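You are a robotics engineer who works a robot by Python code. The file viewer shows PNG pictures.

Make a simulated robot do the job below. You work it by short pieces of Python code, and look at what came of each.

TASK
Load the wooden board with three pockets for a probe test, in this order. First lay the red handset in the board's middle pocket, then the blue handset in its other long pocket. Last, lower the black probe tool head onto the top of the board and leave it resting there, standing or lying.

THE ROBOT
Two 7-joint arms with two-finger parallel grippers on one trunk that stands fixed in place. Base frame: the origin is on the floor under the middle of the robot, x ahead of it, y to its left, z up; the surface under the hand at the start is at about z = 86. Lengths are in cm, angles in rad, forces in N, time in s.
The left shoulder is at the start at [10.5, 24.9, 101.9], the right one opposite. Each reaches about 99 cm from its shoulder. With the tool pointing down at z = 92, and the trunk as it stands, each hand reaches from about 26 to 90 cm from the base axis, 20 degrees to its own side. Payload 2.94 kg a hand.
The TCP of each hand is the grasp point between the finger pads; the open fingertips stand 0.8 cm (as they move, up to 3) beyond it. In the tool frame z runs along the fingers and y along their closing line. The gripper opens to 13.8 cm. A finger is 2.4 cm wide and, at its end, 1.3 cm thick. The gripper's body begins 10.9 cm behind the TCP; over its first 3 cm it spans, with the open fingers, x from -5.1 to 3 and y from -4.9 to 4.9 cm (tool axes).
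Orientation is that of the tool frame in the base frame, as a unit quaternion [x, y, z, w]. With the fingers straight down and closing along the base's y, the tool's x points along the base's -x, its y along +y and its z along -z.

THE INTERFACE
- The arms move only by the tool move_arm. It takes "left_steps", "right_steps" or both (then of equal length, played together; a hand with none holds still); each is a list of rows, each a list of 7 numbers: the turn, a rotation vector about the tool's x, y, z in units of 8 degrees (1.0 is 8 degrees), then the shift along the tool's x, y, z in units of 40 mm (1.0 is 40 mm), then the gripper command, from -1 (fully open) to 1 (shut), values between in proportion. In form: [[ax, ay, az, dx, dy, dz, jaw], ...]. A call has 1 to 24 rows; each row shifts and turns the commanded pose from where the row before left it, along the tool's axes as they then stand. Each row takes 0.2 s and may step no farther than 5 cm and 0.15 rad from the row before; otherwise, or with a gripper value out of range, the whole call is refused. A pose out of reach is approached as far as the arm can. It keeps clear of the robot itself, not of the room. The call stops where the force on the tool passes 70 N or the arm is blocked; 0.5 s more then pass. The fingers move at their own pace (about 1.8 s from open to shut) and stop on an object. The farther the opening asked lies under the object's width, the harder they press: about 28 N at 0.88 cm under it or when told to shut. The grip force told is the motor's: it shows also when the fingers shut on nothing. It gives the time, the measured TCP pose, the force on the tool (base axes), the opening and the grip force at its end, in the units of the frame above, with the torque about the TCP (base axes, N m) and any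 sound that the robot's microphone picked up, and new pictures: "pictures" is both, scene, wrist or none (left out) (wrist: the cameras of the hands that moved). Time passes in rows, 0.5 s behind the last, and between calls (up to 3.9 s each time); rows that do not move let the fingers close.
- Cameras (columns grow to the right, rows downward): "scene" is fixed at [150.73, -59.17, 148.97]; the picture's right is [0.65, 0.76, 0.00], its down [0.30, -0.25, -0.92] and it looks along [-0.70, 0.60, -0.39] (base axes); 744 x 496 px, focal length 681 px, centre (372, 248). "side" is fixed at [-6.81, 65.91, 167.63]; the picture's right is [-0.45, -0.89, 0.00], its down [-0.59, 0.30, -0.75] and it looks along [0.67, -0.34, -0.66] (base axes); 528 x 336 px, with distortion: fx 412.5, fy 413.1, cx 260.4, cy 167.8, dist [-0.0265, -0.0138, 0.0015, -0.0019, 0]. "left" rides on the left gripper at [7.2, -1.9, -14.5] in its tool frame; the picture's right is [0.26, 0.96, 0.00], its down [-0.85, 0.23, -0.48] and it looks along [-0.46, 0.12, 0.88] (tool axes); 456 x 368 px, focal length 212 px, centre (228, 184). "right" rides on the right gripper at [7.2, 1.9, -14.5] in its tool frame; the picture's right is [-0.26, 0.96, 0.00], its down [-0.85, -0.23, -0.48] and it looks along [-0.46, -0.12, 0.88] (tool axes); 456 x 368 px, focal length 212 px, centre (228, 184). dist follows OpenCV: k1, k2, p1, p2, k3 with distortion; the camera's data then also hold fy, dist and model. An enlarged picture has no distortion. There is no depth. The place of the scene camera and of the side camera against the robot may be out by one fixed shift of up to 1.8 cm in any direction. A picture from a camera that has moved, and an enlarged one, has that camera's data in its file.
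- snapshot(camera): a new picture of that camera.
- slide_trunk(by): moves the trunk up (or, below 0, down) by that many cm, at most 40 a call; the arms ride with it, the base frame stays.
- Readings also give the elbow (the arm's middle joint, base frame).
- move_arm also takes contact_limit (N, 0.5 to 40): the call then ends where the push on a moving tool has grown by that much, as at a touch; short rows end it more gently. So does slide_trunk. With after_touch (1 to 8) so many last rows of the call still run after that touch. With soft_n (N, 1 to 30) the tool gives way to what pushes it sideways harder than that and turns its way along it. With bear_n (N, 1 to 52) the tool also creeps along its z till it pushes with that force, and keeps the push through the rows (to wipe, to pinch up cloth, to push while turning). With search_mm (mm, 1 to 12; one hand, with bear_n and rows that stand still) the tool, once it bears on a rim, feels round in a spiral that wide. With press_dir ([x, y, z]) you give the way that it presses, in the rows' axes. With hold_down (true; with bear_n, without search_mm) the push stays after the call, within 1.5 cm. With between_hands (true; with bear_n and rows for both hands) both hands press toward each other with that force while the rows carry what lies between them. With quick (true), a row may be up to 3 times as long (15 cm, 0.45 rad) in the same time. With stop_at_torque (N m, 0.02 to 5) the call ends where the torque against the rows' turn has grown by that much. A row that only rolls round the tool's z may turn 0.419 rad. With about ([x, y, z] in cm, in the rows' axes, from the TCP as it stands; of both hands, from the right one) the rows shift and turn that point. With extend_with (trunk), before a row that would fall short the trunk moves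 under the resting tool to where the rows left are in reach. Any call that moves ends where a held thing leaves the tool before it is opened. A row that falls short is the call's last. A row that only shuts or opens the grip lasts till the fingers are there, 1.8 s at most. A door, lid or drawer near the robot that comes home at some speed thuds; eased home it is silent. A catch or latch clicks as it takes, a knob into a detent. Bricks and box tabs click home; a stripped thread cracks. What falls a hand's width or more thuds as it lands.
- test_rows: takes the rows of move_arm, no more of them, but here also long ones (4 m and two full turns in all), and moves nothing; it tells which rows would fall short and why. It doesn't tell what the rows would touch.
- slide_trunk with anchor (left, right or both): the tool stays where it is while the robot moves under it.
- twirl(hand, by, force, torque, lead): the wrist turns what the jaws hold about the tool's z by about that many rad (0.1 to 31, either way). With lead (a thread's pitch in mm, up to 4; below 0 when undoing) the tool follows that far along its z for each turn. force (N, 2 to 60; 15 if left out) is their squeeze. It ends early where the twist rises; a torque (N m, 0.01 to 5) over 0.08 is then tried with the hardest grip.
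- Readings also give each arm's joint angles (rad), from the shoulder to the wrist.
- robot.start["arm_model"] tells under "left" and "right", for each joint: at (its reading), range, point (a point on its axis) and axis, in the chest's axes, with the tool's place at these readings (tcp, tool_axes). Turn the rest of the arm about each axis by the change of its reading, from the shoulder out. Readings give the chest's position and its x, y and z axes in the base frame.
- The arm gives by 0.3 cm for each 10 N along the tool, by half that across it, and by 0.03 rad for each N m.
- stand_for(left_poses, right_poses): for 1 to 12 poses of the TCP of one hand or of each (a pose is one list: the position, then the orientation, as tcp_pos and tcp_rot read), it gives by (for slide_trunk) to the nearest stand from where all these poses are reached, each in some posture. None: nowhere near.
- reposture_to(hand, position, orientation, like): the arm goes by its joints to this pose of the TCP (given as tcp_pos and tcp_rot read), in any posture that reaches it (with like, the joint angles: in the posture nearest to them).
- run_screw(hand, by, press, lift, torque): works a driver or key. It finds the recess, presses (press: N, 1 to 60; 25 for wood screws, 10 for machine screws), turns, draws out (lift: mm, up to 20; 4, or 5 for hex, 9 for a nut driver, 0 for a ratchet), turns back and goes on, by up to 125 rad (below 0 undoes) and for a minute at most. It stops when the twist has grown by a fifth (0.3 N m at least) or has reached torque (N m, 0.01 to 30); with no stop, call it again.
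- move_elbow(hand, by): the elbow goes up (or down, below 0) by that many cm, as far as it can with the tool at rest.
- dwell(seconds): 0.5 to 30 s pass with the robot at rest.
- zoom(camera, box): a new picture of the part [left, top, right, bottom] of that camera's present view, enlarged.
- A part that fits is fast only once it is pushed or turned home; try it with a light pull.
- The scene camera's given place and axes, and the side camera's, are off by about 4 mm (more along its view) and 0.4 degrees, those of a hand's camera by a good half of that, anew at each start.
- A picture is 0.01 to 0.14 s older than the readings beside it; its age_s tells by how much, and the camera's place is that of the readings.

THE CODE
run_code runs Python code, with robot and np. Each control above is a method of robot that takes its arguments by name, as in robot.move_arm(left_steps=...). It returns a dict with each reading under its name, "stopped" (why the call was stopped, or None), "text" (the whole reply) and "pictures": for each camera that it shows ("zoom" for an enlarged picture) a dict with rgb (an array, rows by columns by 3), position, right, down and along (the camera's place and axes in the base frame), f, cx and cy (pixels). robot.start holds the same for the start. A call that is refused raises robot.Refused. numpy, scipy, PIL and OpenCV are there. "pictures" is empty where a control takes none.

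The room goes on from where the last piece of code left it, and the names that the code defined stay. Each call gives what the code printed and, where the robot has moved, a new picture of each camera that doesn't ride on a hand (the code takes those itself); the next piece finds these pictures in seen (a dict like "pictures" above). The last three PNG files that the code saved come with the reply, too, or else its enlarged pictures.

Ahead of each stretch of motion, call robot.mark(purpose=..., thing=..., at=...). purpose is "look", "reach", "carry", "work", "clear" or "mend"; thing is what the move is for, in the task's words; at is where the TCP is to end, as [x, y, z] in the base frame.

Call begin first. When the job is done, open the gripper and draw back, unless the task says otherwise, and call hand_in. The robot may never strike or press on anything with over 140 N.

Request:
begin()

```text
The code runs in /workdir/runs/start0.
time: 0.0
left_tcp_pos: [45.62, 54.09, 122.38]
left_tcp_rot: [0.0, 1.0, 0.0, 0.0]
left_ft_force: [0.2, 0.4, 0.3]
left_moment: [-0.01, 0.0, -0.01]
left_opening: 13.78
left_finger_force: 0.0
left_joint angles: [0.257, 2.454, 0.284, 1.258, 2.403, -2.011, 0.084]
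left_elbow: [14.44, 47.66, 131.38]
right_tcp_pos: [50.63, 4.85, 116.66]
right_tcp_rot: [0.0, 1.0, -0.001, -0.001]
right_ft_force: [-0.1, 0.7, 0.7]
right_moment: [-0.04, 0.0, -0.02]
right_opening: 13.79
right_finger_force: 0.0
right_joint angles: [2.332, 0.632, -1.162, 1.155, -1.096, 2.011, -1.939]
right_elbow: [43.38, -25.24, 126.28]
trunk travel left (down, up): [-19.5, 53.9]
chest position: [7.93, 0.09, 102.62]
chest axes: [[0.975, -0.0003, -0.222], [0.0002, 1.0, -0.0003], [0.222, 0.0003, 0.975]]
at 0 s; pictures: scene, side
```

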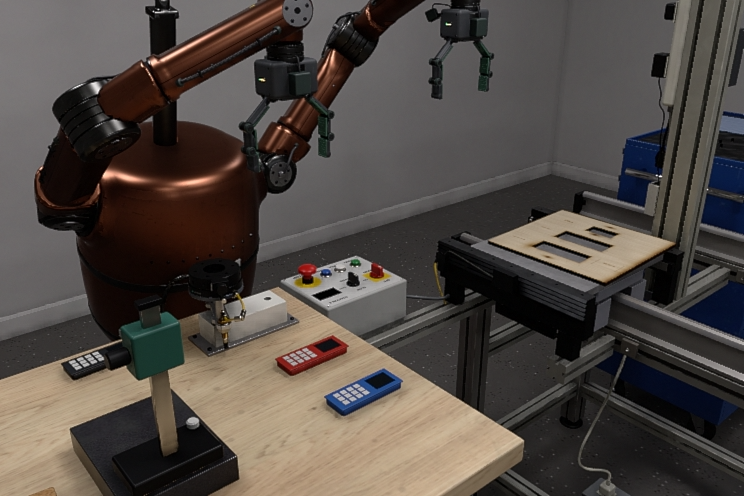

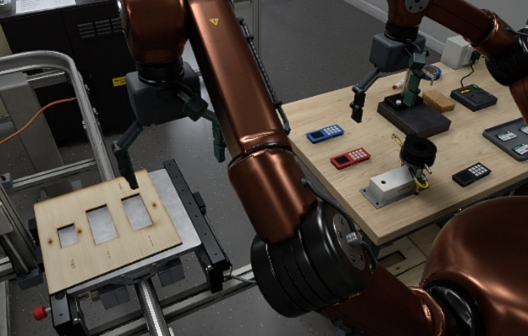

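```python
from PIL import Image
import cv2
print(robot.start.keys())
print(robot.start['arm_model'])
def save(p,n,scale=1):
    im=Image.fromarray(np.asarray(p['rgb']).astype(np.uint8))
    if scale!=1: im=im.resize((int(im.width*scale),int(im.height*scale)),Image.LANCZOS)
    im.save(n)
Z={}
def zm(name,cam,box):
    r=robot.zoom(camera=cam,box=box); p=r['pictures']['zoom']; Z[name]=p; save(p,name+'.png'); print(name,{k:(v if k!='rgb' else v.shape) for k,v in p.items()}); return p
zm('s_probe','scene',[165,245,315,365])
zm('s_hs','scene',[260,320,420,430])
zm('s_board','scene',[470,190,690,310])
```

```text
dict_keys(['stopped', 'text', 'time', 'left_tcp_pos', 'left_tcp_rot', 'left_ft_force', 'left_moment', 'left_opening', 'left_finger_force', 'left_joint angles', 'left_elbow', 'right_tcp_pos', 'right_tcp_rot', 'right_ft_force', 'right_moment', 'right_opening', 'right_finger_force', 'right_joint angles', 'right_elbow', 'trunk travel left (down, up)', 'chest position', 'chest axes', 'pictures', 'arm_model'])
{'left': {'at': [0.25587, 2.45411, 0.28379, 1.25856, 2.40367, -2.0101, 0.0843], 'range': [[-1.15192, 2.96706], [-0.40143, 2.56563], [-2.56563, 2.56563], [0.03491, 2.51327], [-2.86234, 2.86234], [-2.00713, 2.00713], [-3.00197, 3.00197]], 'point': [[1.96, 17.46, 0.01], [2.51, 24.83, 0.08], [0.94, 32.02, 8.57], [0.03, 47.87, 29.66], [7.44, 49.24, 38.36], [26.41, 53.99, 52.95], [27.63, 53.99, 47.59]], 'axis': [[0.0002, -0.9552, -0.2958], [0.9673, -0.0748, 0.2422], [0.1398, -0.6396, -0.7559], [0.4739, 0.7135, -0.5161], [-0.7844, 0.0757, -0.6156], [-0.0814, -0.9965, -0.0188], [-0.2229, -0.0002, 0.9748]], 'slides': [False, False, False, False, False, False, False], 'tcp': [32.13, 54.0, 27.89], 'tool_axes': [[-0.9748, -0.0007, -0.2229], [-0.0007, 1.0, 0.0], [0.2229, 0.0002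, -0.9748]]}, 'right': {'at': [2.33124, 0.63233, -1.16204, 1.15576, -1.09642, 2.00992, -1.93941], 'range': [[-1.15192, 2.96706], [-0.40143, 2.56563], [-2.56563, 2.56563], [0.03491, 2.51327], [-2.86234, 2.86234], [-2.00713, 2.00713], [-3.00197, 3.00197]], 'point': [[1.96, -17.53, 0.0], [3.54, -23.83, 3.53], [11.23, -25.17, 11.6], [29.0, -25.21, 31.13], [33.53, -17.47, 38.34], [32.83, 4.72, 48.45], [34.04, 4.73, 43.08]], 'axis': [[0.0, -0.9554, 0.2952], [0.6895, -0.2138, -0.692], [0.6847, -0.1193, 0.719], [-0.7266, -0.1892, 0.6605], [0.2237, 0.8439, 0.4877], [-0.9098, 0.3603, -0.2061], [0.2214, 0.0011, -0.9752]], 'slides': [False, False, False, False, False, False, False], 'tcp': [38.52, 4.75, 23.38], 'tool_axes': [[-0.9752, -0.0001, -0.2214], [-0.0004, 1.0, 0.001], [0.2214, 0.0011, -0.9752]]}}
s_probe {'position': array([150.73, -59.17, 148.97]), 'right': array([0.6472, 0.7623, 0.    ]), 'down': array([ 0.2986, -0.2535, -0.9201]), 'along': array([-0.7014,  0.5955, -0.3917]), 'f': 2816.3, 'cx': 917.6, 'cy': 12.4, 'age_s': 0.104, 'rgb': (496, 744, 3)}
s_hs {'position': array([150.73, -59.17, 148.97]), 'right': array([0.6472, 0.7623, 0.    ]), 'down': array([ 0.2986, -0.2535, -0.9201]), 'along': array([-0.7014,  0.5955, -0.3917]), 'f': 3072.4, 'cx': 516.3, 'cy': -324.7, 'age_s': 0.104, 'rgb': (496, 744, 3)}
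s_board {'position': array([150.73, -59.17, 148.97]), 'right': array([0.6472, 0.7623, 0.    ]), 'down': array([ 0.2986, -0.2535, -0.9201]), 'along': array([-0.7014,  0.5955, -0.3917]), 'f': 2304.3, 'cx': -331.4, 'cy': 241.2, 'age_s': 0.104, 'rgb': (496, 744, 3)}
at 0 s; pictures: s_probe.png, s_hs.png, s_board.png
```

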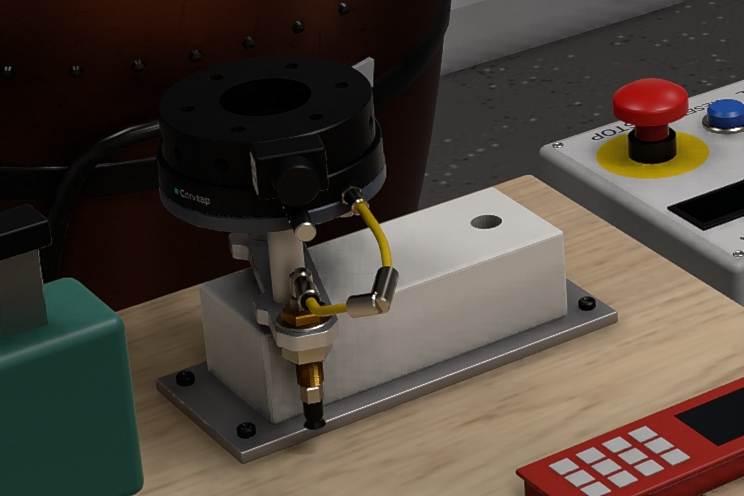

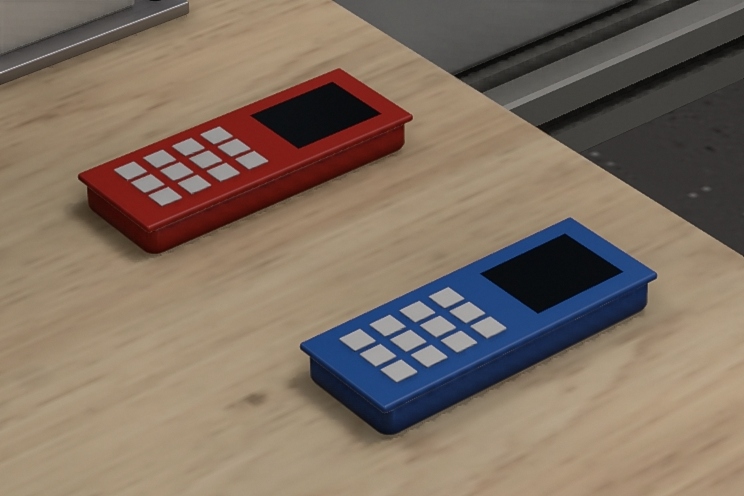

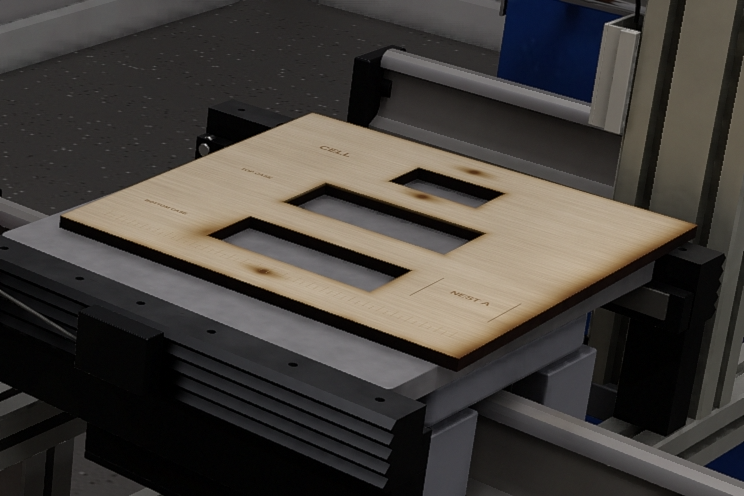

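```python
zm('d_probe','side',[350,125,470,215])
zm('d_hs','side',[295,115,385,175])
zm('d_board','side',[20,160,210,300])
```

```text
d_probe {'position': array([ -6.81,  65.91, 167.63]), 'right': array([-0.4476, -0.8942,  0.    ]), 'down': array([-0.5916,  0.2961, -0.7499]), 'along': array([ 0.6706, -0.3356, -0.6616]), 'f': 1520.8, 'cx': -292.5, 'cy': 159.8, 'age_s': 0.116, 'rgb': (335, 528, 3)}
d_hs {'position': array([ -6.81,  65.91, 167.63]), 'right': array([-0.4476, -0.8942,  0.    ]), 'down': array([-0.5916,  0.2961, -0.7499]), 'along': array([ 0.6706, -0.3356, -0.6616]), 'f': 2292.9, 'cx': -180.6, 'cy': 294.7, 'age_s': 0.116, 'rgb': (335, 528, 3)}
d_board {'position': array([ -6.81,  65.91, 167.63]), 'right': array([-0.4476, -0.8942,  0.    ]), 'down': array([-0.5916,  0.2961, -0.7499]), 'along': array([ 0.6706, -0.3356, -0.6616]), 'f': 977.4, 'cx': 611.4, 'cy': 19.0, 'age_s': 0.116, 'rgb': (335, 528, 3)}
at 0 s; pictures: d_probe.png, d_hs.png, d_board.png
```

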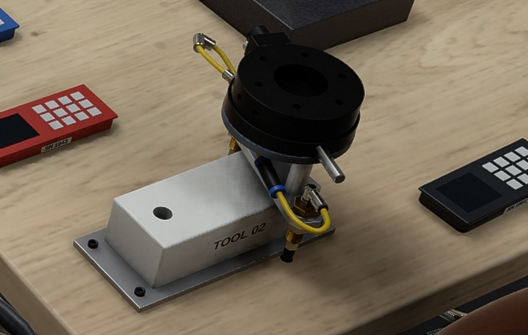

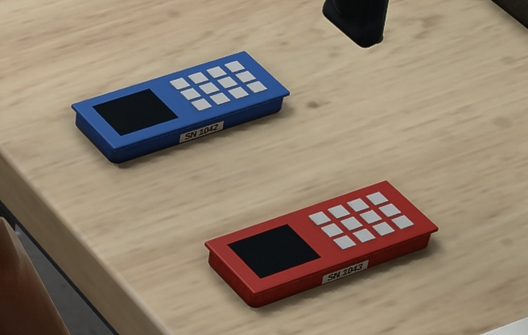

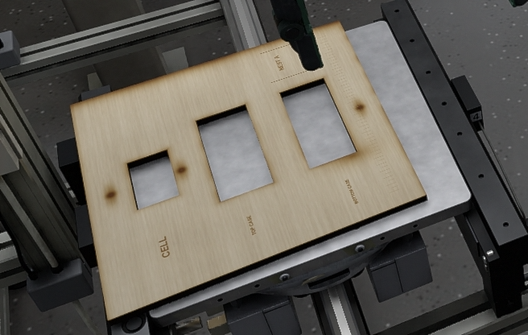

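```python
def snap(name,cam,scale=2):
    r=robot.snapshot(camera=cam); p=r['pictures'][cam]; Z[name]=p; save(p,name+'.png',scale); print(name,{k:(v if k!='rgb' else v.shape) for k,v in p.items()}); return p
snap('l0','left'); snap('r0','right')
```

```text
l0 {'position': array([ 38.48,  52.17, 136.87]), 'right': array([-0.2625,  0.9649, -0.0016]), 'down': array([0.848 , 0.2315, 0.4767]), 'along': array([ 0.4604,  0.1238, -0.879 ]), 'f': 211.9, 'cx': 228.0, 'cy': 184.0, 'age_s': 0.036, 'rgb': (368, 456, 3)}
r0 {'position': array([ 43.62,   6.77, 130.96]), 'right': array([2.623e-01, 9.650e-01, 9.000e-04]), 'down': array([ 0.8489, -0.2312,  0.4752]), 'along': array([ 0.4588, -0.1238, -0.8799]), 'f': 211.9, 'cx': 228.0, 'cy': 184.0, 'age_s': 0.031, 'rgb': (368, 456, 3)}
at 0 s; pictures: l0.png, r0.png
```

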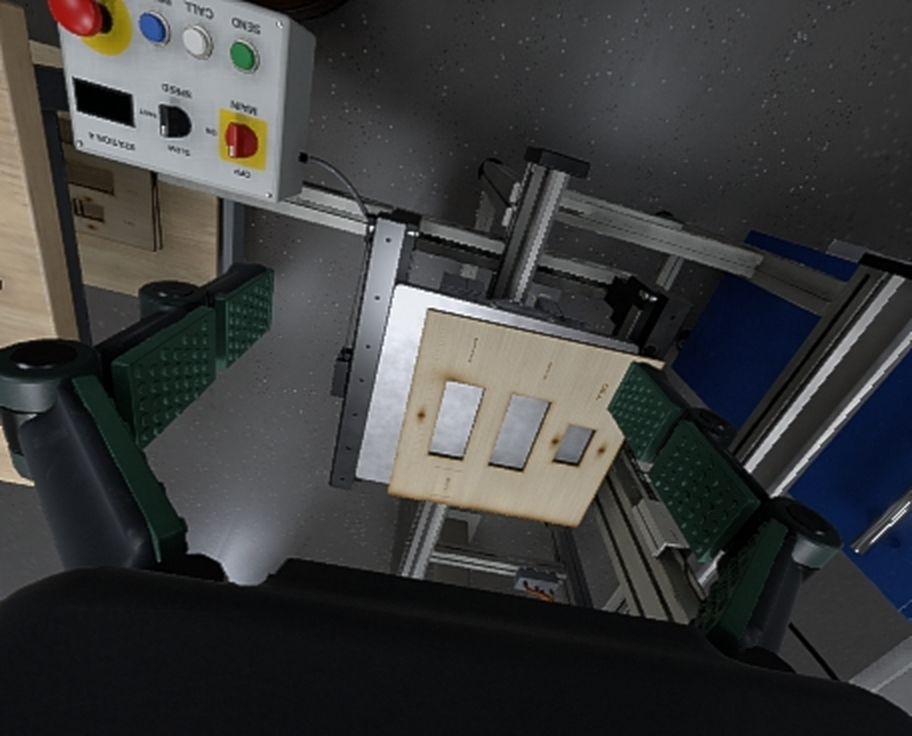

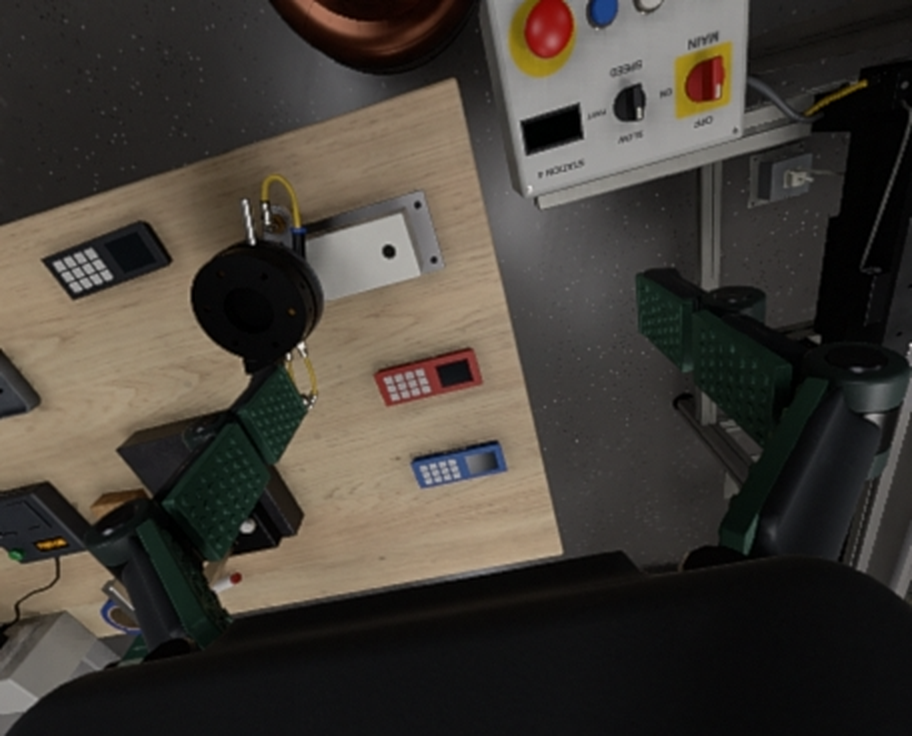

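```python
zm('l_board','left',[180,135,345,275])
zm('r_hs','right',[175,160,275,255])
zm('r_probe','right',[85,75,235,210])
```

```text
l_board {'position': array([ 38.48,  52.17, 136.87]), 'right': array([-0.2625,  0.9649, -0.0016]), 'down': array([0.848 , 0.2315, 0.4767]), 'along': array([ 0.4604,  0.1238, -0.879 ]), 'f': 557.1, 'cx': 137.3, 'cy': 128.8, 'age_s': 0.036, 'rgb': (368, 456, 3)}
r_hs {'position': array([ 43.62,   6.77, 130.96]), 'right': array([2.623e-01, 9.650e-01, 9.000e-04]), 'down': array([ 0.8489, -0.2312,  0.4752]), 'along': array([ 0.4588, -0.1238, -0.8799]), 'f': 820.9, 'cx': 239.6, 'cy': 93.0, 'age_s': 0.031, 'rgb': (368, 456, 3)}
r_probe {'position': array([ 43.62,   6.77, 130.96]), 'right': array([2.623e-01, 9.650e-01, 9.000e-04]), 'down': array([ 0.8489, -0.2312,  0.4752]), 'along': array([ 0.4588, -0.1238, -0.8799]), 'f': 577.7, 'cx': 413.4, 'cy': 297.1, 'age_s': 0.031, 'rgb': (368, 456, 3)}
at 0 s; pictures: l_board.png, r_hs.png, r_probe.png
```

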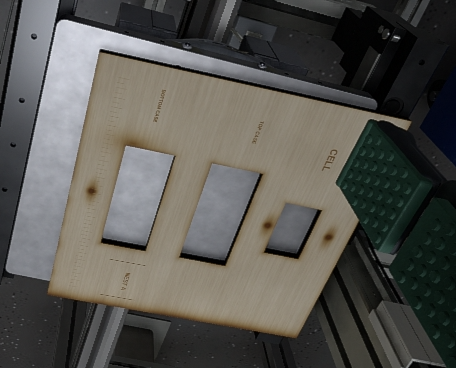

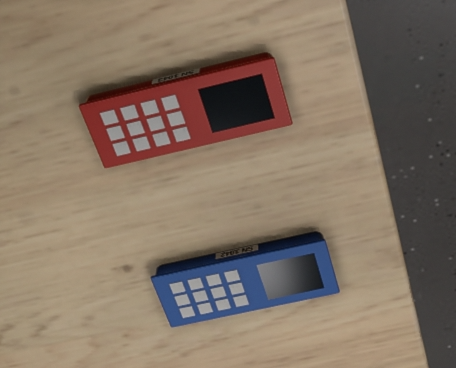

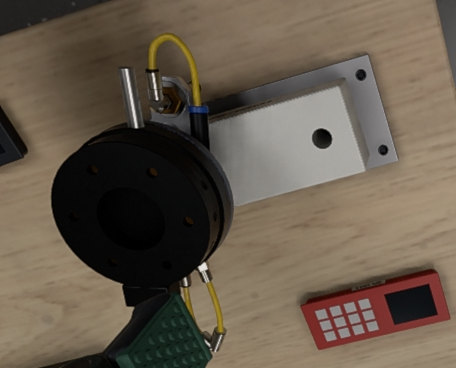

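```python
def ray(p,u,v):
    if isinstance(p,str): p=Z[p]
    d=np.array(p['along'])+np.array(p['right'])*(u-p['cx'])/p['f']+np.array(p['down'])*(v-p['cy'])/p['f']
    return np.array(p['position'],float), d/np.linalg.norm(d)
def onz(p,u,v,z):
    o,d=ray(p,u,v); return o+d*(z-o[2])/d[2]
def proj(p,X):
    if isinstance(p,str): p=Z[p]
    d=np.array(X,float)-p['position']; w=d@p['along']
    return np.array([p['cx']+p['f']*(d@p['right'])/w,p['cy']+p['f']*(d@p['down'])/w]).T
def tri(*obs):
    A=np.zeros((3,3));b=np.zeros(3);R=[]
    for n,u,v in obs:
        o,d=ray(n,u,v);M=np.eye(3)-np.outer(d,d);A+=M;b+=M@o;R.append((o,M))
    X=np.linalg.solve(A,b)
    return X,[round(float(np.linalg.norm(M@(X-o))),2) for o,M in R]
np.set_printoptions(precision=2,suppress=True,linewidth=150)
pts={
'red_near_R':[('s_hs',78,176),('d_hs',438,229),('r_hs',80,104)],
'red_far_R':[('s_hs',149,231),('d_hs',388,181),('r_hs',105,167)],
'red_far_L':[('s_hs',413,117),('d_hs',205,242),('r_hs',292,124)],
'red_near_L':[('s_hs',338,68),('d_hs',252,293),('r_hs',275,57)],
'blue_near_R':[('s_hs',300,346),('d_hs',290,92),('r_hs',151,277)],
'blue_far_R':[('s_hs',385,410),('d_hs',246,52),('r_hs',171,326)],
'blue_far_L':[('s_hs',658,274),('d_hs',72,105),('r_hs',339,292)],
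'blue_near_L':[('s_hs',570,218),('d_hs',113,149),('r_hs',326,240)],
'b_near_R':[('s_board',60,216),('d_board',427,197),('l_board',100,52)],
'b_far_R':[('s_board',458,359),('d_board',340,21),('l_board',48,294)],
'b_far_L':[('s_board',698,226),('d_board',70,104),('l_board',299,337)],
'b_near_L':[('s_board',312,113),('d_board',107,320),('l_board',411,121)],
'p1_near_R':[('s_board',208,235),('d_board',357,152),('l_board',125,146)],
'p1_far_R':[('s_board',370,292),('d_board',325,78),('l_board',100,243)],
'p1_far_L':[('s_board',413,270),('d_board',280,92),('l_board',146,250)],
'p1_near_L':[('s_board',251,216),('d_board',311,169),('l_board',175,155)],
'p2_near_R':[('s_board',284,201),('d_board',274,183),('l_board',212,163)],
'p2_far_R':[('s_board',446,254),('d_board',245,104),('l_board',179,257)],
'p2_far_L':[('s_board',488,234),('d_board',196,120),('l_board',226,266)],
'p2_near_L':[('s_board',326,183),('d_board',221,202),('l_board',264,173)],
}
for k,o in pts.items():
    X,r=tri(*o); print(k,X,r,'| scene+hand',tri(o[0],o[2]),'| side+hand',tri(o[1],o[2]))
```

```text
red_near_R [64.99 -8.46 86.73] [0.48, 0.29, 0.69] | scene+hand (array([65.04, -8.6 , 86.92]), [0.57, 0.57]) | side+hand (array([65.8 , -9.51, 85.3 ]), [0.31, 0.31])
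red_far_R [69.75 -8.56 86.72] [0.53, 0.26, 0.67] | scene+hand (array([69.83, -8.68, 86.91]), [0.58, 0.58]) | side+hand (array([70.78, -9.72, 85.13]), [0.21, 0.21])
red_far_L [69.89  3.69 86.64] [0.48, 0.23, 0.59] | scene+hand (array([69.94,  3.56, 86.82]), [0.51, 0.51]) | side+hand (array([70.57,  3.1 , 85.52]), [0.18, 0.18])
red_near_L [65.1   3.79 86.67] [0.4, 0.26, 0.59] | scene+hand (array([65.11,  3.64, 86.84]), [0.48, 0.48]) | side+hand (array([65.67,  3.26, 85.62]), [0.26, 0.26])
blue_near_R [79.15 -8.58 86.77] [0.42, 0.31, 0.62] | scene+hand (array([79.21, -8.74, 86.98]), [0.49, 0.49]) | side+hand (array([80.74, -9.87, 84.89]), [0.12, 0.12])
blue_far_R [83.83 -8.6  86.76] [0.46, 0.34, 0.62] | scene+hand (array([83.93, -8.77, 87.  ]), [0.5, 0.5]) | side+hand (array([85.64, -9.96, 84.8 ]), [0.02, 0.02])
blue_far_L [83.97  3.65 86.71] [0.42, 0.3, 0.53] | scene+hand (array([84.05,  3.48, 86.93]), [0.43, 0.43]) | side+hand (array([85.11,  3.02, 85.41]), [0.0, 0.0])
blue_near_L [79.24  3.73 86.68] [0.36, 0.29, 0.5] | scene+hand (array([79.3 ,  3.56, 86.89]), [0.39, 0.39]) | side+hand (array([80.26,  3.14, 85.43]), [0.05, 0.05])
b_near_R [57.18 54.38 88.93] [0.65, 0.4, 0.89] | scene+hand (array([57.3 , 54.06, 89.13]), [0.73, 0.73]) | side+hand (array([57.36, 54.13, 88.13]), [0.6, 0.6])
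b_far_R [87.48 55.23 89.1 ] [0.38, 0.43, 0.62] | scene+hand (array([87.59, 54.87, 89.3 ]), [0.41, 0.41]) | side+hand (array([91.96, 54.97, 84.84]), [0.24, 0.24])
b_far_L [86.57 85.84 89.17] [0.17, 0.16, 0.32] | scene+hand (array([86.52, 85.82, 89.1 ]), [0.25, 0.25]) | side+hand (array([86.74, 85.89, 88.91]), [0.24, 0.24])
b_near_L [56.25 84.87 89.02] [0.39, 0.26, 0.65] | scene+hand (array([56.16, 84.86, 88.91]), [0.52, 0.52]) | side+hand (array([56.07, 84.7 , 89.04]), [0.45, 0.45])
p1_near_R [66.09 59.06 89.03] [0.6, 0.42, 0.85] | scene+hand (array([66.2 , 58.69, 89.23]), [0.68, 0.68]) | side+hand (array([67.09, 58.91, 87.29]), [0.54, 0.54])
p1_far_R [78.57 59.35 89.1 ] [0.47, 0.4, 0.67] | scene+hand (array([78.68, 59.01, 89.3 ]), [0.5, 0.5]) | side+hand (array([81.06, 59.31, 86.22]), [0.31, 0.31])
p1_far_L [78.37 64.47 89.11] [0.43, 0.32, 0.66] | scene+hand (array([78.4 , 64.19, 89.21]), [0.51, 0.51]) | side+hand (array([79.89, 64.55, 87.26]), [0.38, 0.38])
p1_near_L [65.88 64.07 89.  ] [0.57, 0.29, 0.77] | scene+hand (array([65.93, 63.8 , 89.12]), [0.65, 0.65]) | side+hand (array([66.45, 64.  , 87.84]), [0.46, 0.46])
p2_near_R [65.76 67.94 89.01] [0.59, 0.26, 0.73] | scene+hand (array([65.83, 67.69, 89.15]), [0.63, 0.63]) | side+hand (array([66.36, 67.94, 87.82]), [0.4, 0.4])
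p2_far_R [78.32 68.32 89.09] [0.45, 0.34, 0.66] | scene+hand (array([78.38, 68.01, 89.23]), [0.51, 0.51]) | side+hand (array([80.01, 68.55, 87.06]), [0.33, 0.33])
p2_far_L [78.18 73.67 89.08] [0.34, 0.21, 0.5] | scene+hand (array([78.2 , 73.46, 89.15]), [0.4, 0.4]) | side+hand (array([79.12, 73.87, 87.89]), [0.26, 0.26])
p2_near_L [65.55 73.31 88.99] [0.46, 0.16, 0.6] | scene+hand (array([65.55, 73.18, 89.01]), [0.52, 0.52]) | side+hand (array([65.71, 73.27, 88.47]), [0.36, 0.36])
at 0 s; pictures: none, as the robot has not moved
```

```python
zm('s_probe2','scene',[180,285,270,355])
p=zm('d_probe2','side',[385,130,450,205]); save(p,'d_probe2.png',2)
p=zm('r_probe2','right',[90,80,180,150]); save(p,'r_probe2.png',2)
```

```text
s_probe2 {'position': array([150.73, -59.17, 148.97]), 'right': array([0.65, 0.76, 0.  ]), 'down': array([ 0.3 , -0.25, -0.92]), 'along': array([-0.7 ,  0.6 , -0.39]), 'f': 4828.0, 'cx': 1413.6, 'cy': -262.2, 'age_s': 0.104, 'rgb': (496, 744, 3)}
d_probe2 {'position': array([ -6.81,  65.91, 167.63]), 'right': array([-0.45, -0.89,  0.  ]), 'down': array([-0.59,  0.3 , -0.75]), 'along': array([ 0.67, -0.34, -0.66]), 'f': 1829.7, 'cx': -438.3, 'cy': 169.4, 'age_s': 0.116, 'rgb': (335, 528, 3)}
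r_probe2 {'position': array([ 43.62,   6.77, 130.96]), 'right': array([0.26, 0.96, 0.  ]), 'down': array([ 0.85, -0.23,  0.48]), 'along': array([ 0.46, -0.12, -0.88]), 'f': 1073.7, 'cx': 699.2, 'cy': 533.6, 'age_s': 0.031, 'rgb': (368, 456, 3)}
at 0 s; pictures: s_probe2.png, d_probe2.png, r_probe2.png
```

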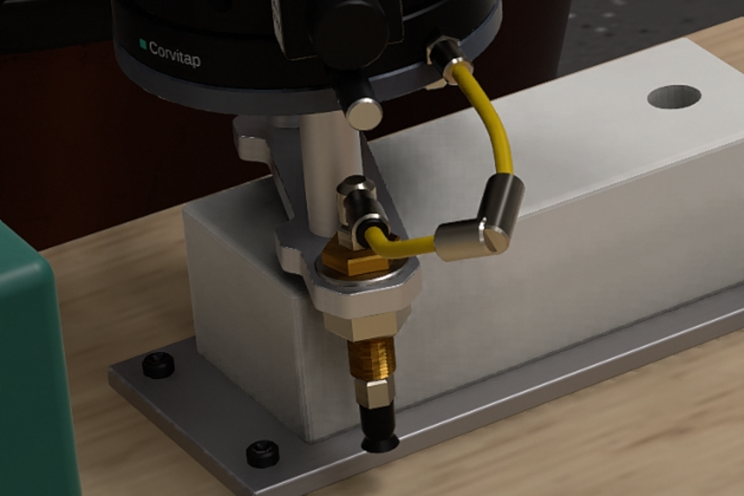

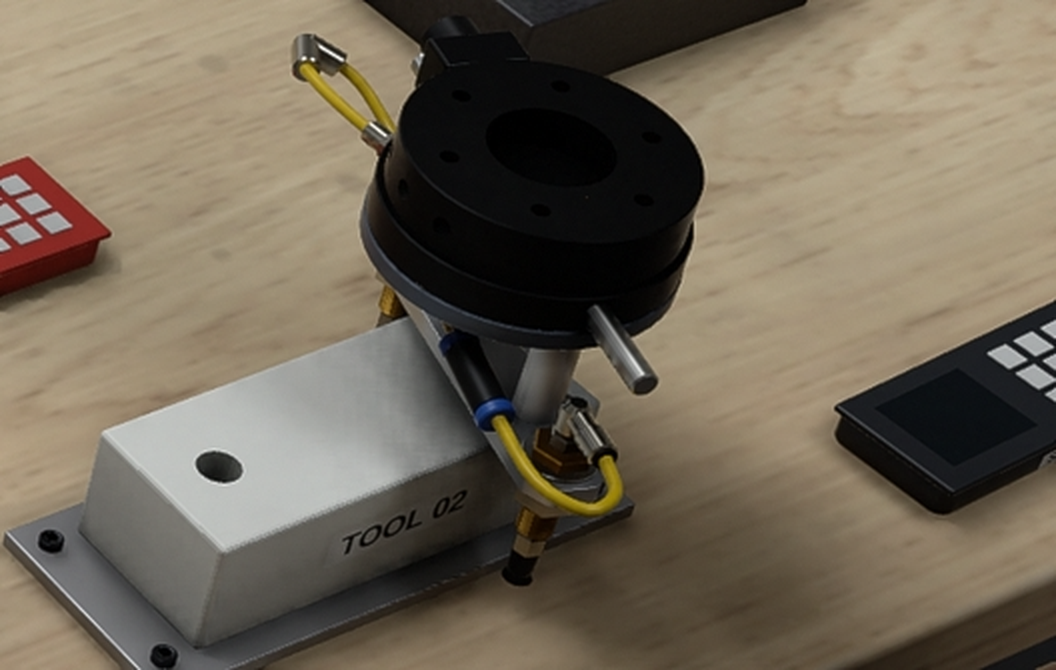

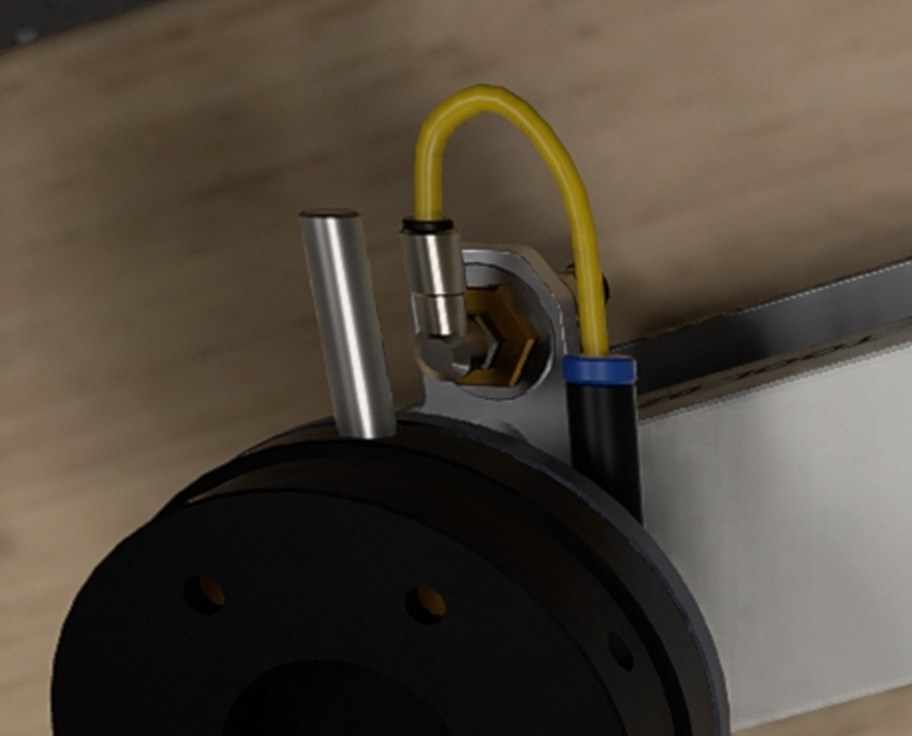

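```python
from scipy.optimize import least_squares
from scipy.spatial.transform import Rotation as Rot
pts.update({
'hole':[('s_probe2',674,97),('d_probe2',218/2,466/2),('r_probe',322,138)],
'screw_far_L':[('s_probe',587,301),('d_probe2',51/2,539/2),('r_probe',383,150)],
'blk_far_L':[('s_probe',563,232),('d_probe2',104/2,432/2),('r_probe',364,171)],
'blk_near_L':[('s_probe',496,188),('d_probe2',221/2,553/2),('r_probe',340,86)],
})
def camof(n): return {'s':0,'d':1,'l':2,'r':3}[n[0]]
def corr(n,x):
    p=dict(Z[n]); i=camof(n); t=x[6*i:6*i+3]; w=x[6*i+3:6*i+6]
    B=np.array([p['right'],p['down'],p['along']]).T
    p['position']=np.array(p['position'])+B@t+(x[24:27] if i<2 else 0)
    B=B@Rot.from_rotvec(w).as_matrix(); p['right'],p['down'],p['along']=B.T
    return p
def bundle(pts,x0=None):
    keys=list(pts); X0=np.concatenate([tri(*[o[:3] for o in pts[k]])[0] for k in keys])
    sg=np.array(([.3,.3,.5]+[.006]*3)*2+([.18,.18,.3]+[.0035]*3)*2+[.8]*3)
    def res(x):
        r=list(x[:27]/sg); C={}
        for j,k in enumerate(keys):
            X=x[27+3*j:30+3*j]
            for n,u,v in pts[k]:
                if n not in C: C[n]=corr(n,x)
                r+=list((proj(C[n],X)-[u,v])/1.0)
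        return np.array(r)
    s=least_squares(res,np.concatenate([np.zeros(27),X0]),loss='soft_l1',f_scale=2)
    return s.x[:27],{k:s.x[27+3*j:30+3*j] for j,k in enumerate(keys)},s
CX,P,s=bundle(pts)
print(np.round(CX[:24].reshape(4,6)*[1,1,1,57.3,57.3,57.3],2),CX[24:],np.sqrt(np.mean(s.fun[27:]**2)))
for k in P: print(k,P[k])
def C(n): return corr(n,CX)
def tric(*obs): return tri(*[(C(n),u,v) for n,u,v in obs])
print('disc top centre',tric(('s_probe',265,96),('d_probe2',551/2,146/2),('r_probe',131,218)))
print('near pin end',tric(('d_probe2',646/2,383/2),('r_probe2',330/2,213/2)))
print('near tube apex',tric(('d_probe2',578/2,508/2),('r_probe2',485/2,97/2)))
print('near elbow top',tric(('d_probe2',575/2,403/2),('r_probe2',437/2,357/2)))
print('far elbow',tric(('s_probe2',494,239),('d_probe2',305/2,45/2),('r_probe',214,350)))
for z in [85,85.5,86,86.5,87]: print(z,'far cup',onz(C('s_probe2'),380,443,z),'near cup',onz(C('d_probe2'),518/2,577/2,z))
```

```text
[[ 0.01 -0.03  0.16  0.09 -0.27 -0.27]
 [ 0.15 -0.08  0.04  0.05  0.02 -0.15]
 [ 0.12  0.02  0.1  -0.06  0.01  0.22]
 [-0.07  0.03  0.04 -0.01 -0.16 -0.03]] [-0.36 -0.87  0.4 ] 0.5557243746553797
red_near_R [64.55 -9.19 87.34]
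red_far_R [69.28 -9.24 87.33]
red_far_L [69.28  2.97 87.38]
red_near_L [64.54  3.03 87.41]
blue_near_R [78.59 -9.24 87.4 ]
blue_far_R [83.24 -9.22 87.39]
blue_far_L [83.24  3.   87.43]
blue_near_L [78.54  3.02 87.41]
b_near_R [56.41 53.69 89.83]
b_far_R [86.4  54.62 89.96]
b_far_L [85.4  84.72 90.19]
b_near_L [55.43 83.63 90.18]
p1_near_R [65.19 58.34 90.01]
p1_far_R [77.54 58.67 90.05]
p1_far_L [77.31 63.7  90.08]
p1_near_L [64.96 63.27 90.01]
p2_near_R [64.84 67.07 90.07]
p2_far_R [77.25 67.51 90.11]
p2_far_L [77.09 72.74 90.11]
p2_near_L [64.61 72.33 90.07]
hole [50.91 -1.87 90.92]
screw_far_L [53.7   1.5  86.85]
blk_far_L [53.84  0.27 90.86]
blk_near_L [48.01  0.42 90.79]
disc top centre (array([ 50.67, -11.89, 100.05]), [0.03, 0.05, 0.05])
near pin end (array([43.3 , -9.47, 97.48]), [0.03, 0.03])
near tube apex (array([42.52, -7.77, 93.91]), [0.22, 0.22])
near elbow top (array([ 45.78, -10.3 ,  94.35]), [0.04, 0.04])
far elbow (array([ 62.36, -13.55,  95.62]), [0.04, 0.11, 0.1])
85 far cup [ 52.47 -11.94  85.  ] near cup [ 47.02 -12.24  85.  ]
85.5 far cup [ 53.23 -12.31  85.5 ] near cup [ 46.7  -11.78  85.5 ]
86 far cup [ 53.99 -12.69  86.  ] near cup [ 46.37 -11.31  86.  ]
86.5 far cup [ 54.75 -13.06  86.5 ] near cup [ 46.04 -10.85  86.5 ]
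87 far cup [ 55.51 -13.43  87.  ] near cup [ 45.72 -10.39  87.  ]
at 0 s; pictures: none, as the robot has not moved
```

```python
def overlay(n,polys,out,scale=2,cam=None,gain=1.0):
    im=np.asarray(Z[n]['rgb']).astype(float); im=(255*(im/255)**gain).astype(np.uint8)
    im=cv2.resize(im,None,fx=scale,fy=scale,interpolation=cv2.INTER_CUBIC); c=cam or C(n)
    cols=[(0,255,0),(255,0,255),(0,255,255),(255,128,0),(255,0,0)]
    for i,pl in enumerate(polys):
        uv=(np.atleast_2d(proj(c,np.array(pl))))*scale
        if len(uv)==1: cv2.circle(im,tuple(int(a) for a in uv[0]),3,cols[i%5],1)
        else: cv2.polylines(im,[np.round(uv*16).astype(np.int32)],True,cols[i%5],1,cv2.LINE_AA,4)
    Image.fromarray(im).save(out)
def circ(c,r,z): 
    a=np.linspace(0,2*np.pi,60); return np.c_[c[0]+r*np.cos(a),c[1]+r*np.sin(a),np.full(60,z)]
hc=[50.67,-11.89]
pl=[circ(hc,4.5,100.05),circ(hc,4.75,97.6),circ(hc,4.75,95.7),circ([55.5,-13.43],.45,87),circ([45.75,-10.37],.45,87)]
overlay('s_probe',pl,'o1.png',2,gain=.55);overlay('d_probe2',pl,'o2.png',2,gain=.55);overlay('r_probe',pl,'o3.png',2,gain=.55)
def Rz(deg): return Rot.from_euler('z',deg,degrees=True)
R0=Rot.from_quat([0,1,0,0])
def pose(p,R): return [float(a) for a in p]+[float(a) for a in R.as_quat()]
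ps=[pose([66.9,-3.1,89],Rz(-90)*R0),pose([80.9,-3.1,89],Rz(-90)*R0),pose([71,69.9,92],Rz(2)*R0),pose([71.2,61,92],Rz(2)*R0),pose([71,69.9,102],Rz(2)*R0),pose([80.9,-3.1,100],Rz(-90)*R0),pose([50.7,-11.9,100],Rz(-17)*R0)]
for q in ps: print(q[:3],robot.stand_for(left_poses=[q])['text'])
print(robot.stand_for(left_poses=ps)['text'])
```

```text
[66.9, -3.1, 89.0] by: 0.0
[80.9, -3.1, 89.0] by: None
[71.0, 69.9, 92.0] by: None
[71.2, 61.0, 92.0] by: None
[71.0, 69.9, 102.0] by: None
[80.9, -3.1, 100.0] by: None
[50.7, -11.9, 100.0] by: 10.0
by: None
at 0 s; pictures: scene, side, o1.png, o2.png, o3.png
```

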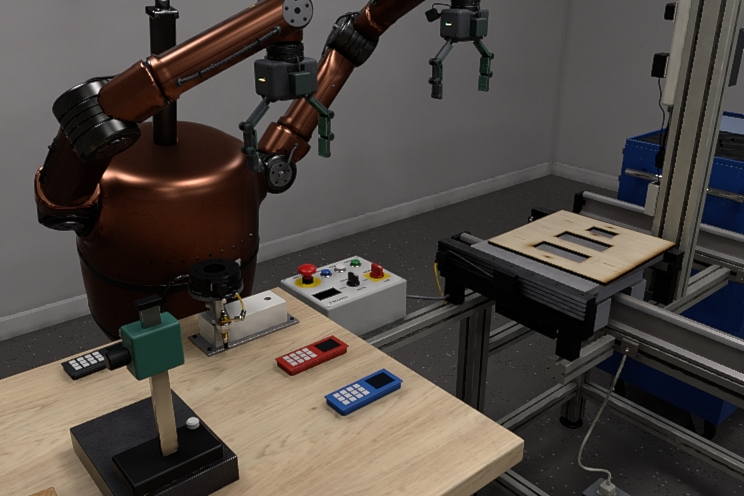

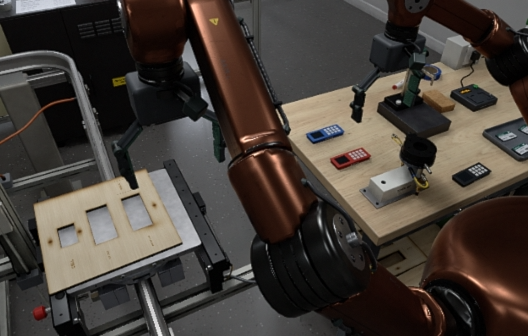

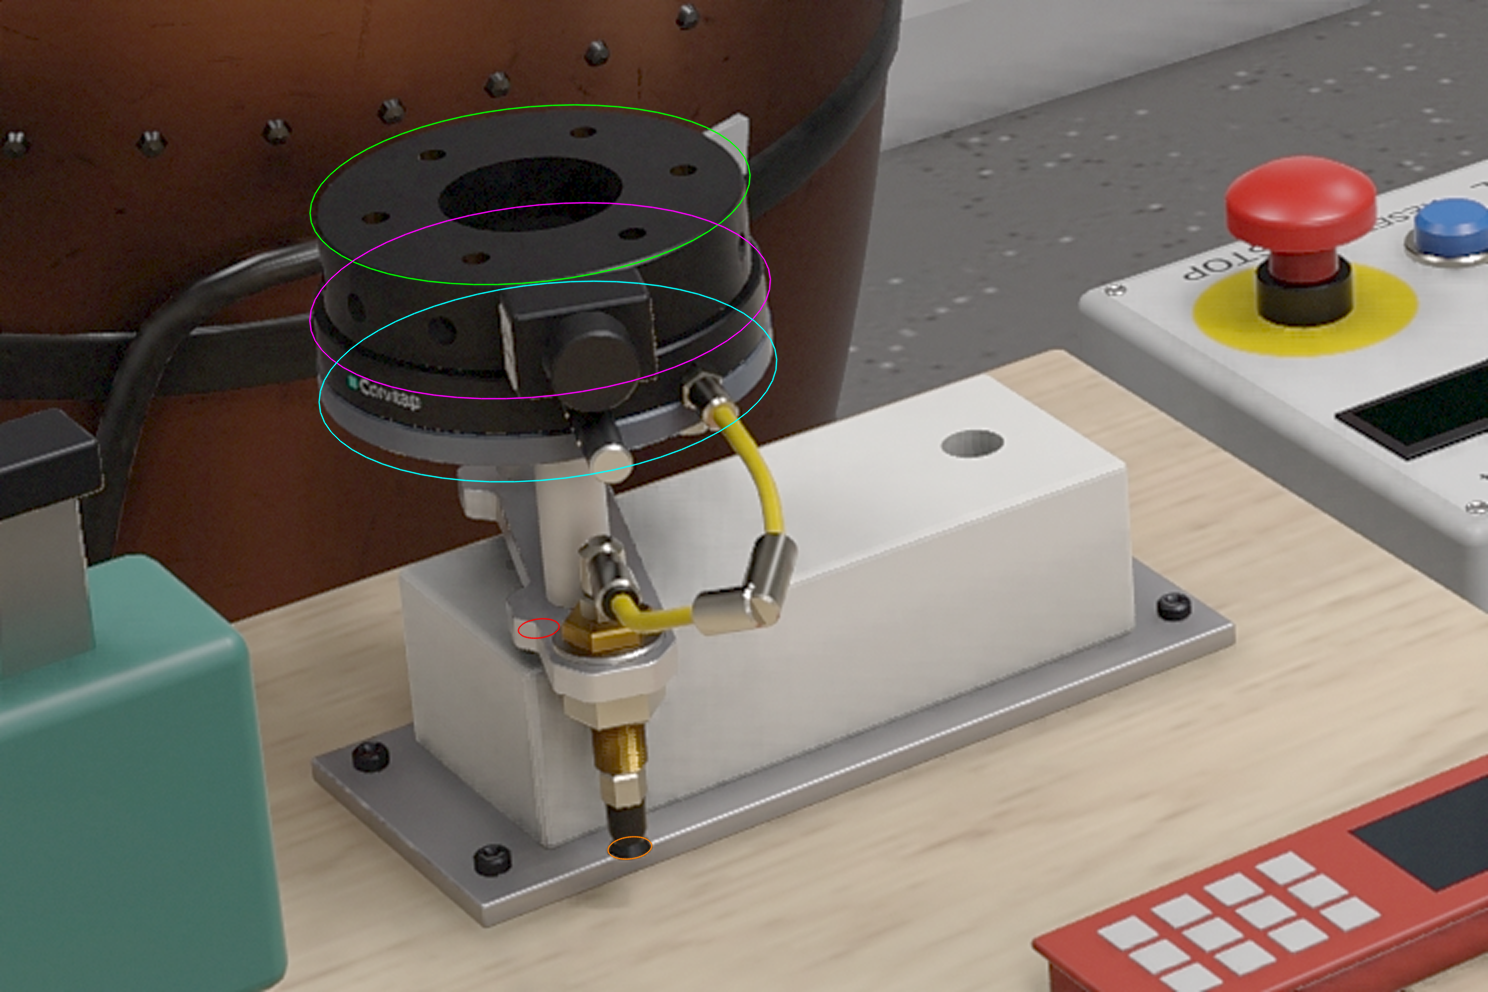

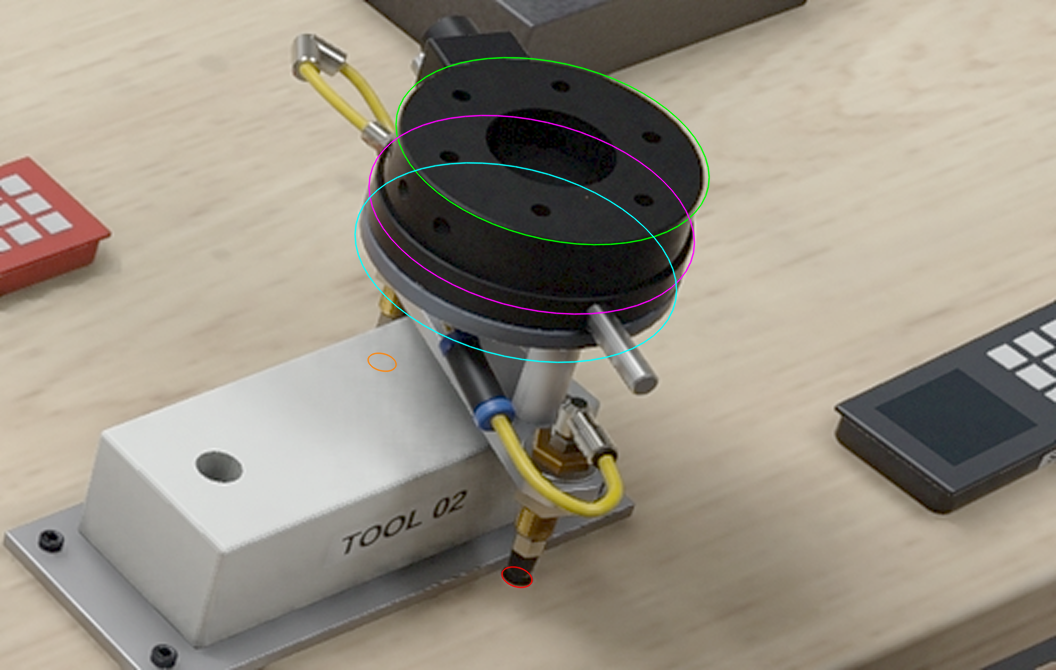

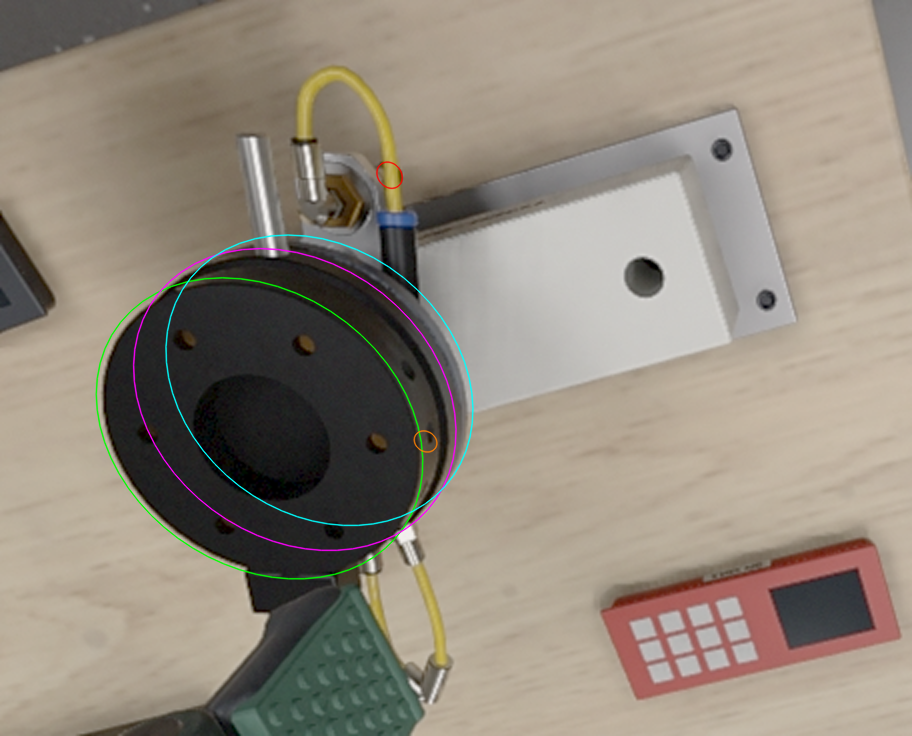

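```python
def Rt(yaw,tilt): return Rz(yaw)*Rot.from_euler('y',-tilt,degrees=True)*R0   # tilt>0: fingers lean away from camera side
print(Rt(0,20).as_matrix(),Rt(-90,20).as_matrix())
for t in [10,15,20,25,30,35,40]:
    out=[]
    for nm,p,y in [('red',[66.9,-3.1,87],-90),('blue',[80.9,-3.1,87],-90),('blue_up',[80.9,-3.1,95],-90),('p2',[71,69.9,90.5],2),('p2up',[71,69.9,98],2),('p1',[71.2,61,90.5],2)]:
        R=Rt(y,t); q=np.array(p)-2.0*R.as_matrix()[:,2]
        out.append((nm,robot.stand_for(left_poses=[pose(q,R)])['by']))
    print(t,out)
print(robot.stand_for(right_poses=[pose([80.9,-3.1,89],Rt(90,0))])['text'])
```

```text
[[-0.94  0.    0.34]
 [ 0.    1.    0.  ]
 [-0.34  0.   -0.94]] [[-0.    1.    0.  ]
 [ 0.94  0.   -0.34]
 [-0.34  0.   -0.94]]
10 [('red', 0.0), ('blue', None), ('blue_up', None), ('p2', None), ('p2up', None), ('p1', 0.0)]
15 [('red', 0.0), ('blue', None), ('blue_up', None), ('p2', None), ('p2up', None), ('p1', 0.0)]
20 [('red', 0.0), ('blue', None), ('blue_up', None), ('p2', 0.0), ('p2up', None), ('p1', 0.0)]
25 [('red', 0.0), ('blue', None), ('blue_up', None), ('p2', 0.0), ('p2up', 0.0), ('p1', 0.0)]
30 [('red', 0.0), ('blue', None), ('blue_up', None), ('p2', 0.0), ('p2up', 0.0), ('p1', 0.0)]
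35 [('red', 0.0), ('blue', -10.0), ('blue_up', None), ('p2', 0.0), ('p2up', 0.0), ('p1', 0.0)]
40 [('red', 0.0), ('blue', -10.0), ('blue_up', None), ('p2', 0.0), ('p2up', 0.0), ('p1', 0.0)]
by: None
at 0 s; pictures: scene, side
```

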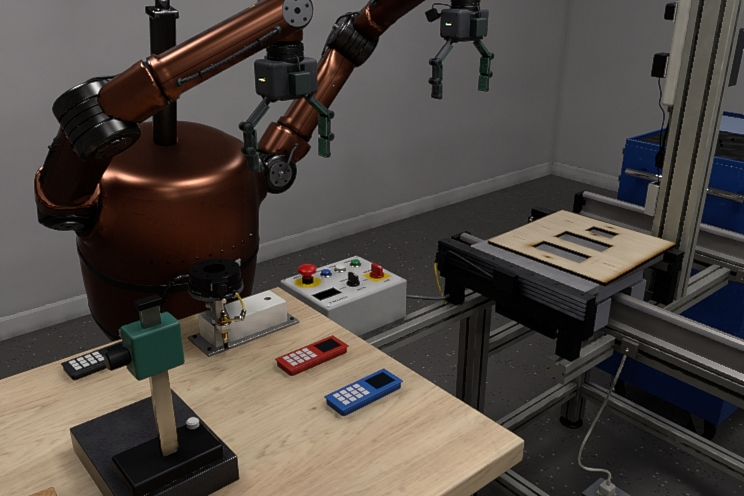

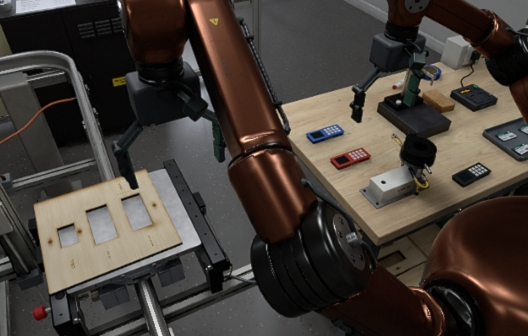

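```python
def sf(p,R,back=2.0):
    q=np.array(p)-back*R.as_matrix()[:,2]; return robot.stand_for(left_poses=[pose(q,R)])['by']
print('across width, off-centre')
for off in [1.5,3]:
  for t in [25,30,35,40,45]:
    print(off,t,[sf([80.9,-3.1+off,z],Rt(-90,t),2.6) for z in (87,90,94)])
print('lengthwise')
for t in [10,15,20,25,30]:
    print(t,'blue',[sf([80.9,-3.1,z],Rt(0,t),1) for z in (87,92,97)],'p1',[sf([71.2,61,z],Rt(92,t),1) for z in (91,95,100)],'p2',[sf([71,69.9,z],Rt(92,t),1) for z in (91,95,100)])
zm('s_blue','scene',[318,362,410,422]); zm('s_pock','scene',[525,222,620,272])
```

```text
across width, off-centre
1.5 25 [None, None, None]
1.5 30 [None, None, None]
1.5 35 [-10.0, None, None]
1.5 40 [-10.0, -10.0, None]
1.5 45 [-10.0, -10.0, None]
3 25 [None, None, None]
3 30 [None, None, None]
3 35 [-10.0, None, None]
3 40 [-10.0, -10.0, None]
3 45 [-10.0, -10.0, None]
lengthwise
10 blue [None, None, None] p1 [-10.0, None, None] p2 [None, None, None]
15 blue [None, None, None] p1 [-10.0, None, None] p2 [None, None, None]
20 blue [0.0, 0.0, None] p1 [-10.0, 0.0, None] p2 [None, None, None]
25 blue [0.0, 0.0, 0.0] p1 [-10.0, 0.0, 0.0] p2 [None, None, None]
30 blue [-10.0, 0.0, 0.0] p1 [-10.0, 0.0, 0.0] p2 [-10.0, None, None]
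s_blue {'position': array([150.73, -59.17, 148.97]), 'right': array([0.65, 0.76, 0.  ]), 'down': array([ 0.3 , -0.25, -0.92]), 'along': array([-0.7 ,  0.6 , -0.39]), 'f': 5510.2, 'cx': 436.7, 'cy': -916.5, 'age_s': 0.104, 'rgb': (496, 744, 3)}
s_pock {'position': array([150.73, -59.17, 148.97]), 'right': array([0.65, 0.76, 0.  ]), 'down': array([ 0.3 , -0.25, -0.92]), 'along': array([-0.7 ,  0.6 , -0.39]), 'f': 5336.2, 'cx': -1198.2, 'cy': 255.8, 'age_s': 0.104, 'rgb': (496, 744, 3)}
at 0 s; pictures: scene, side, s_blue.png, s_pock.png
```

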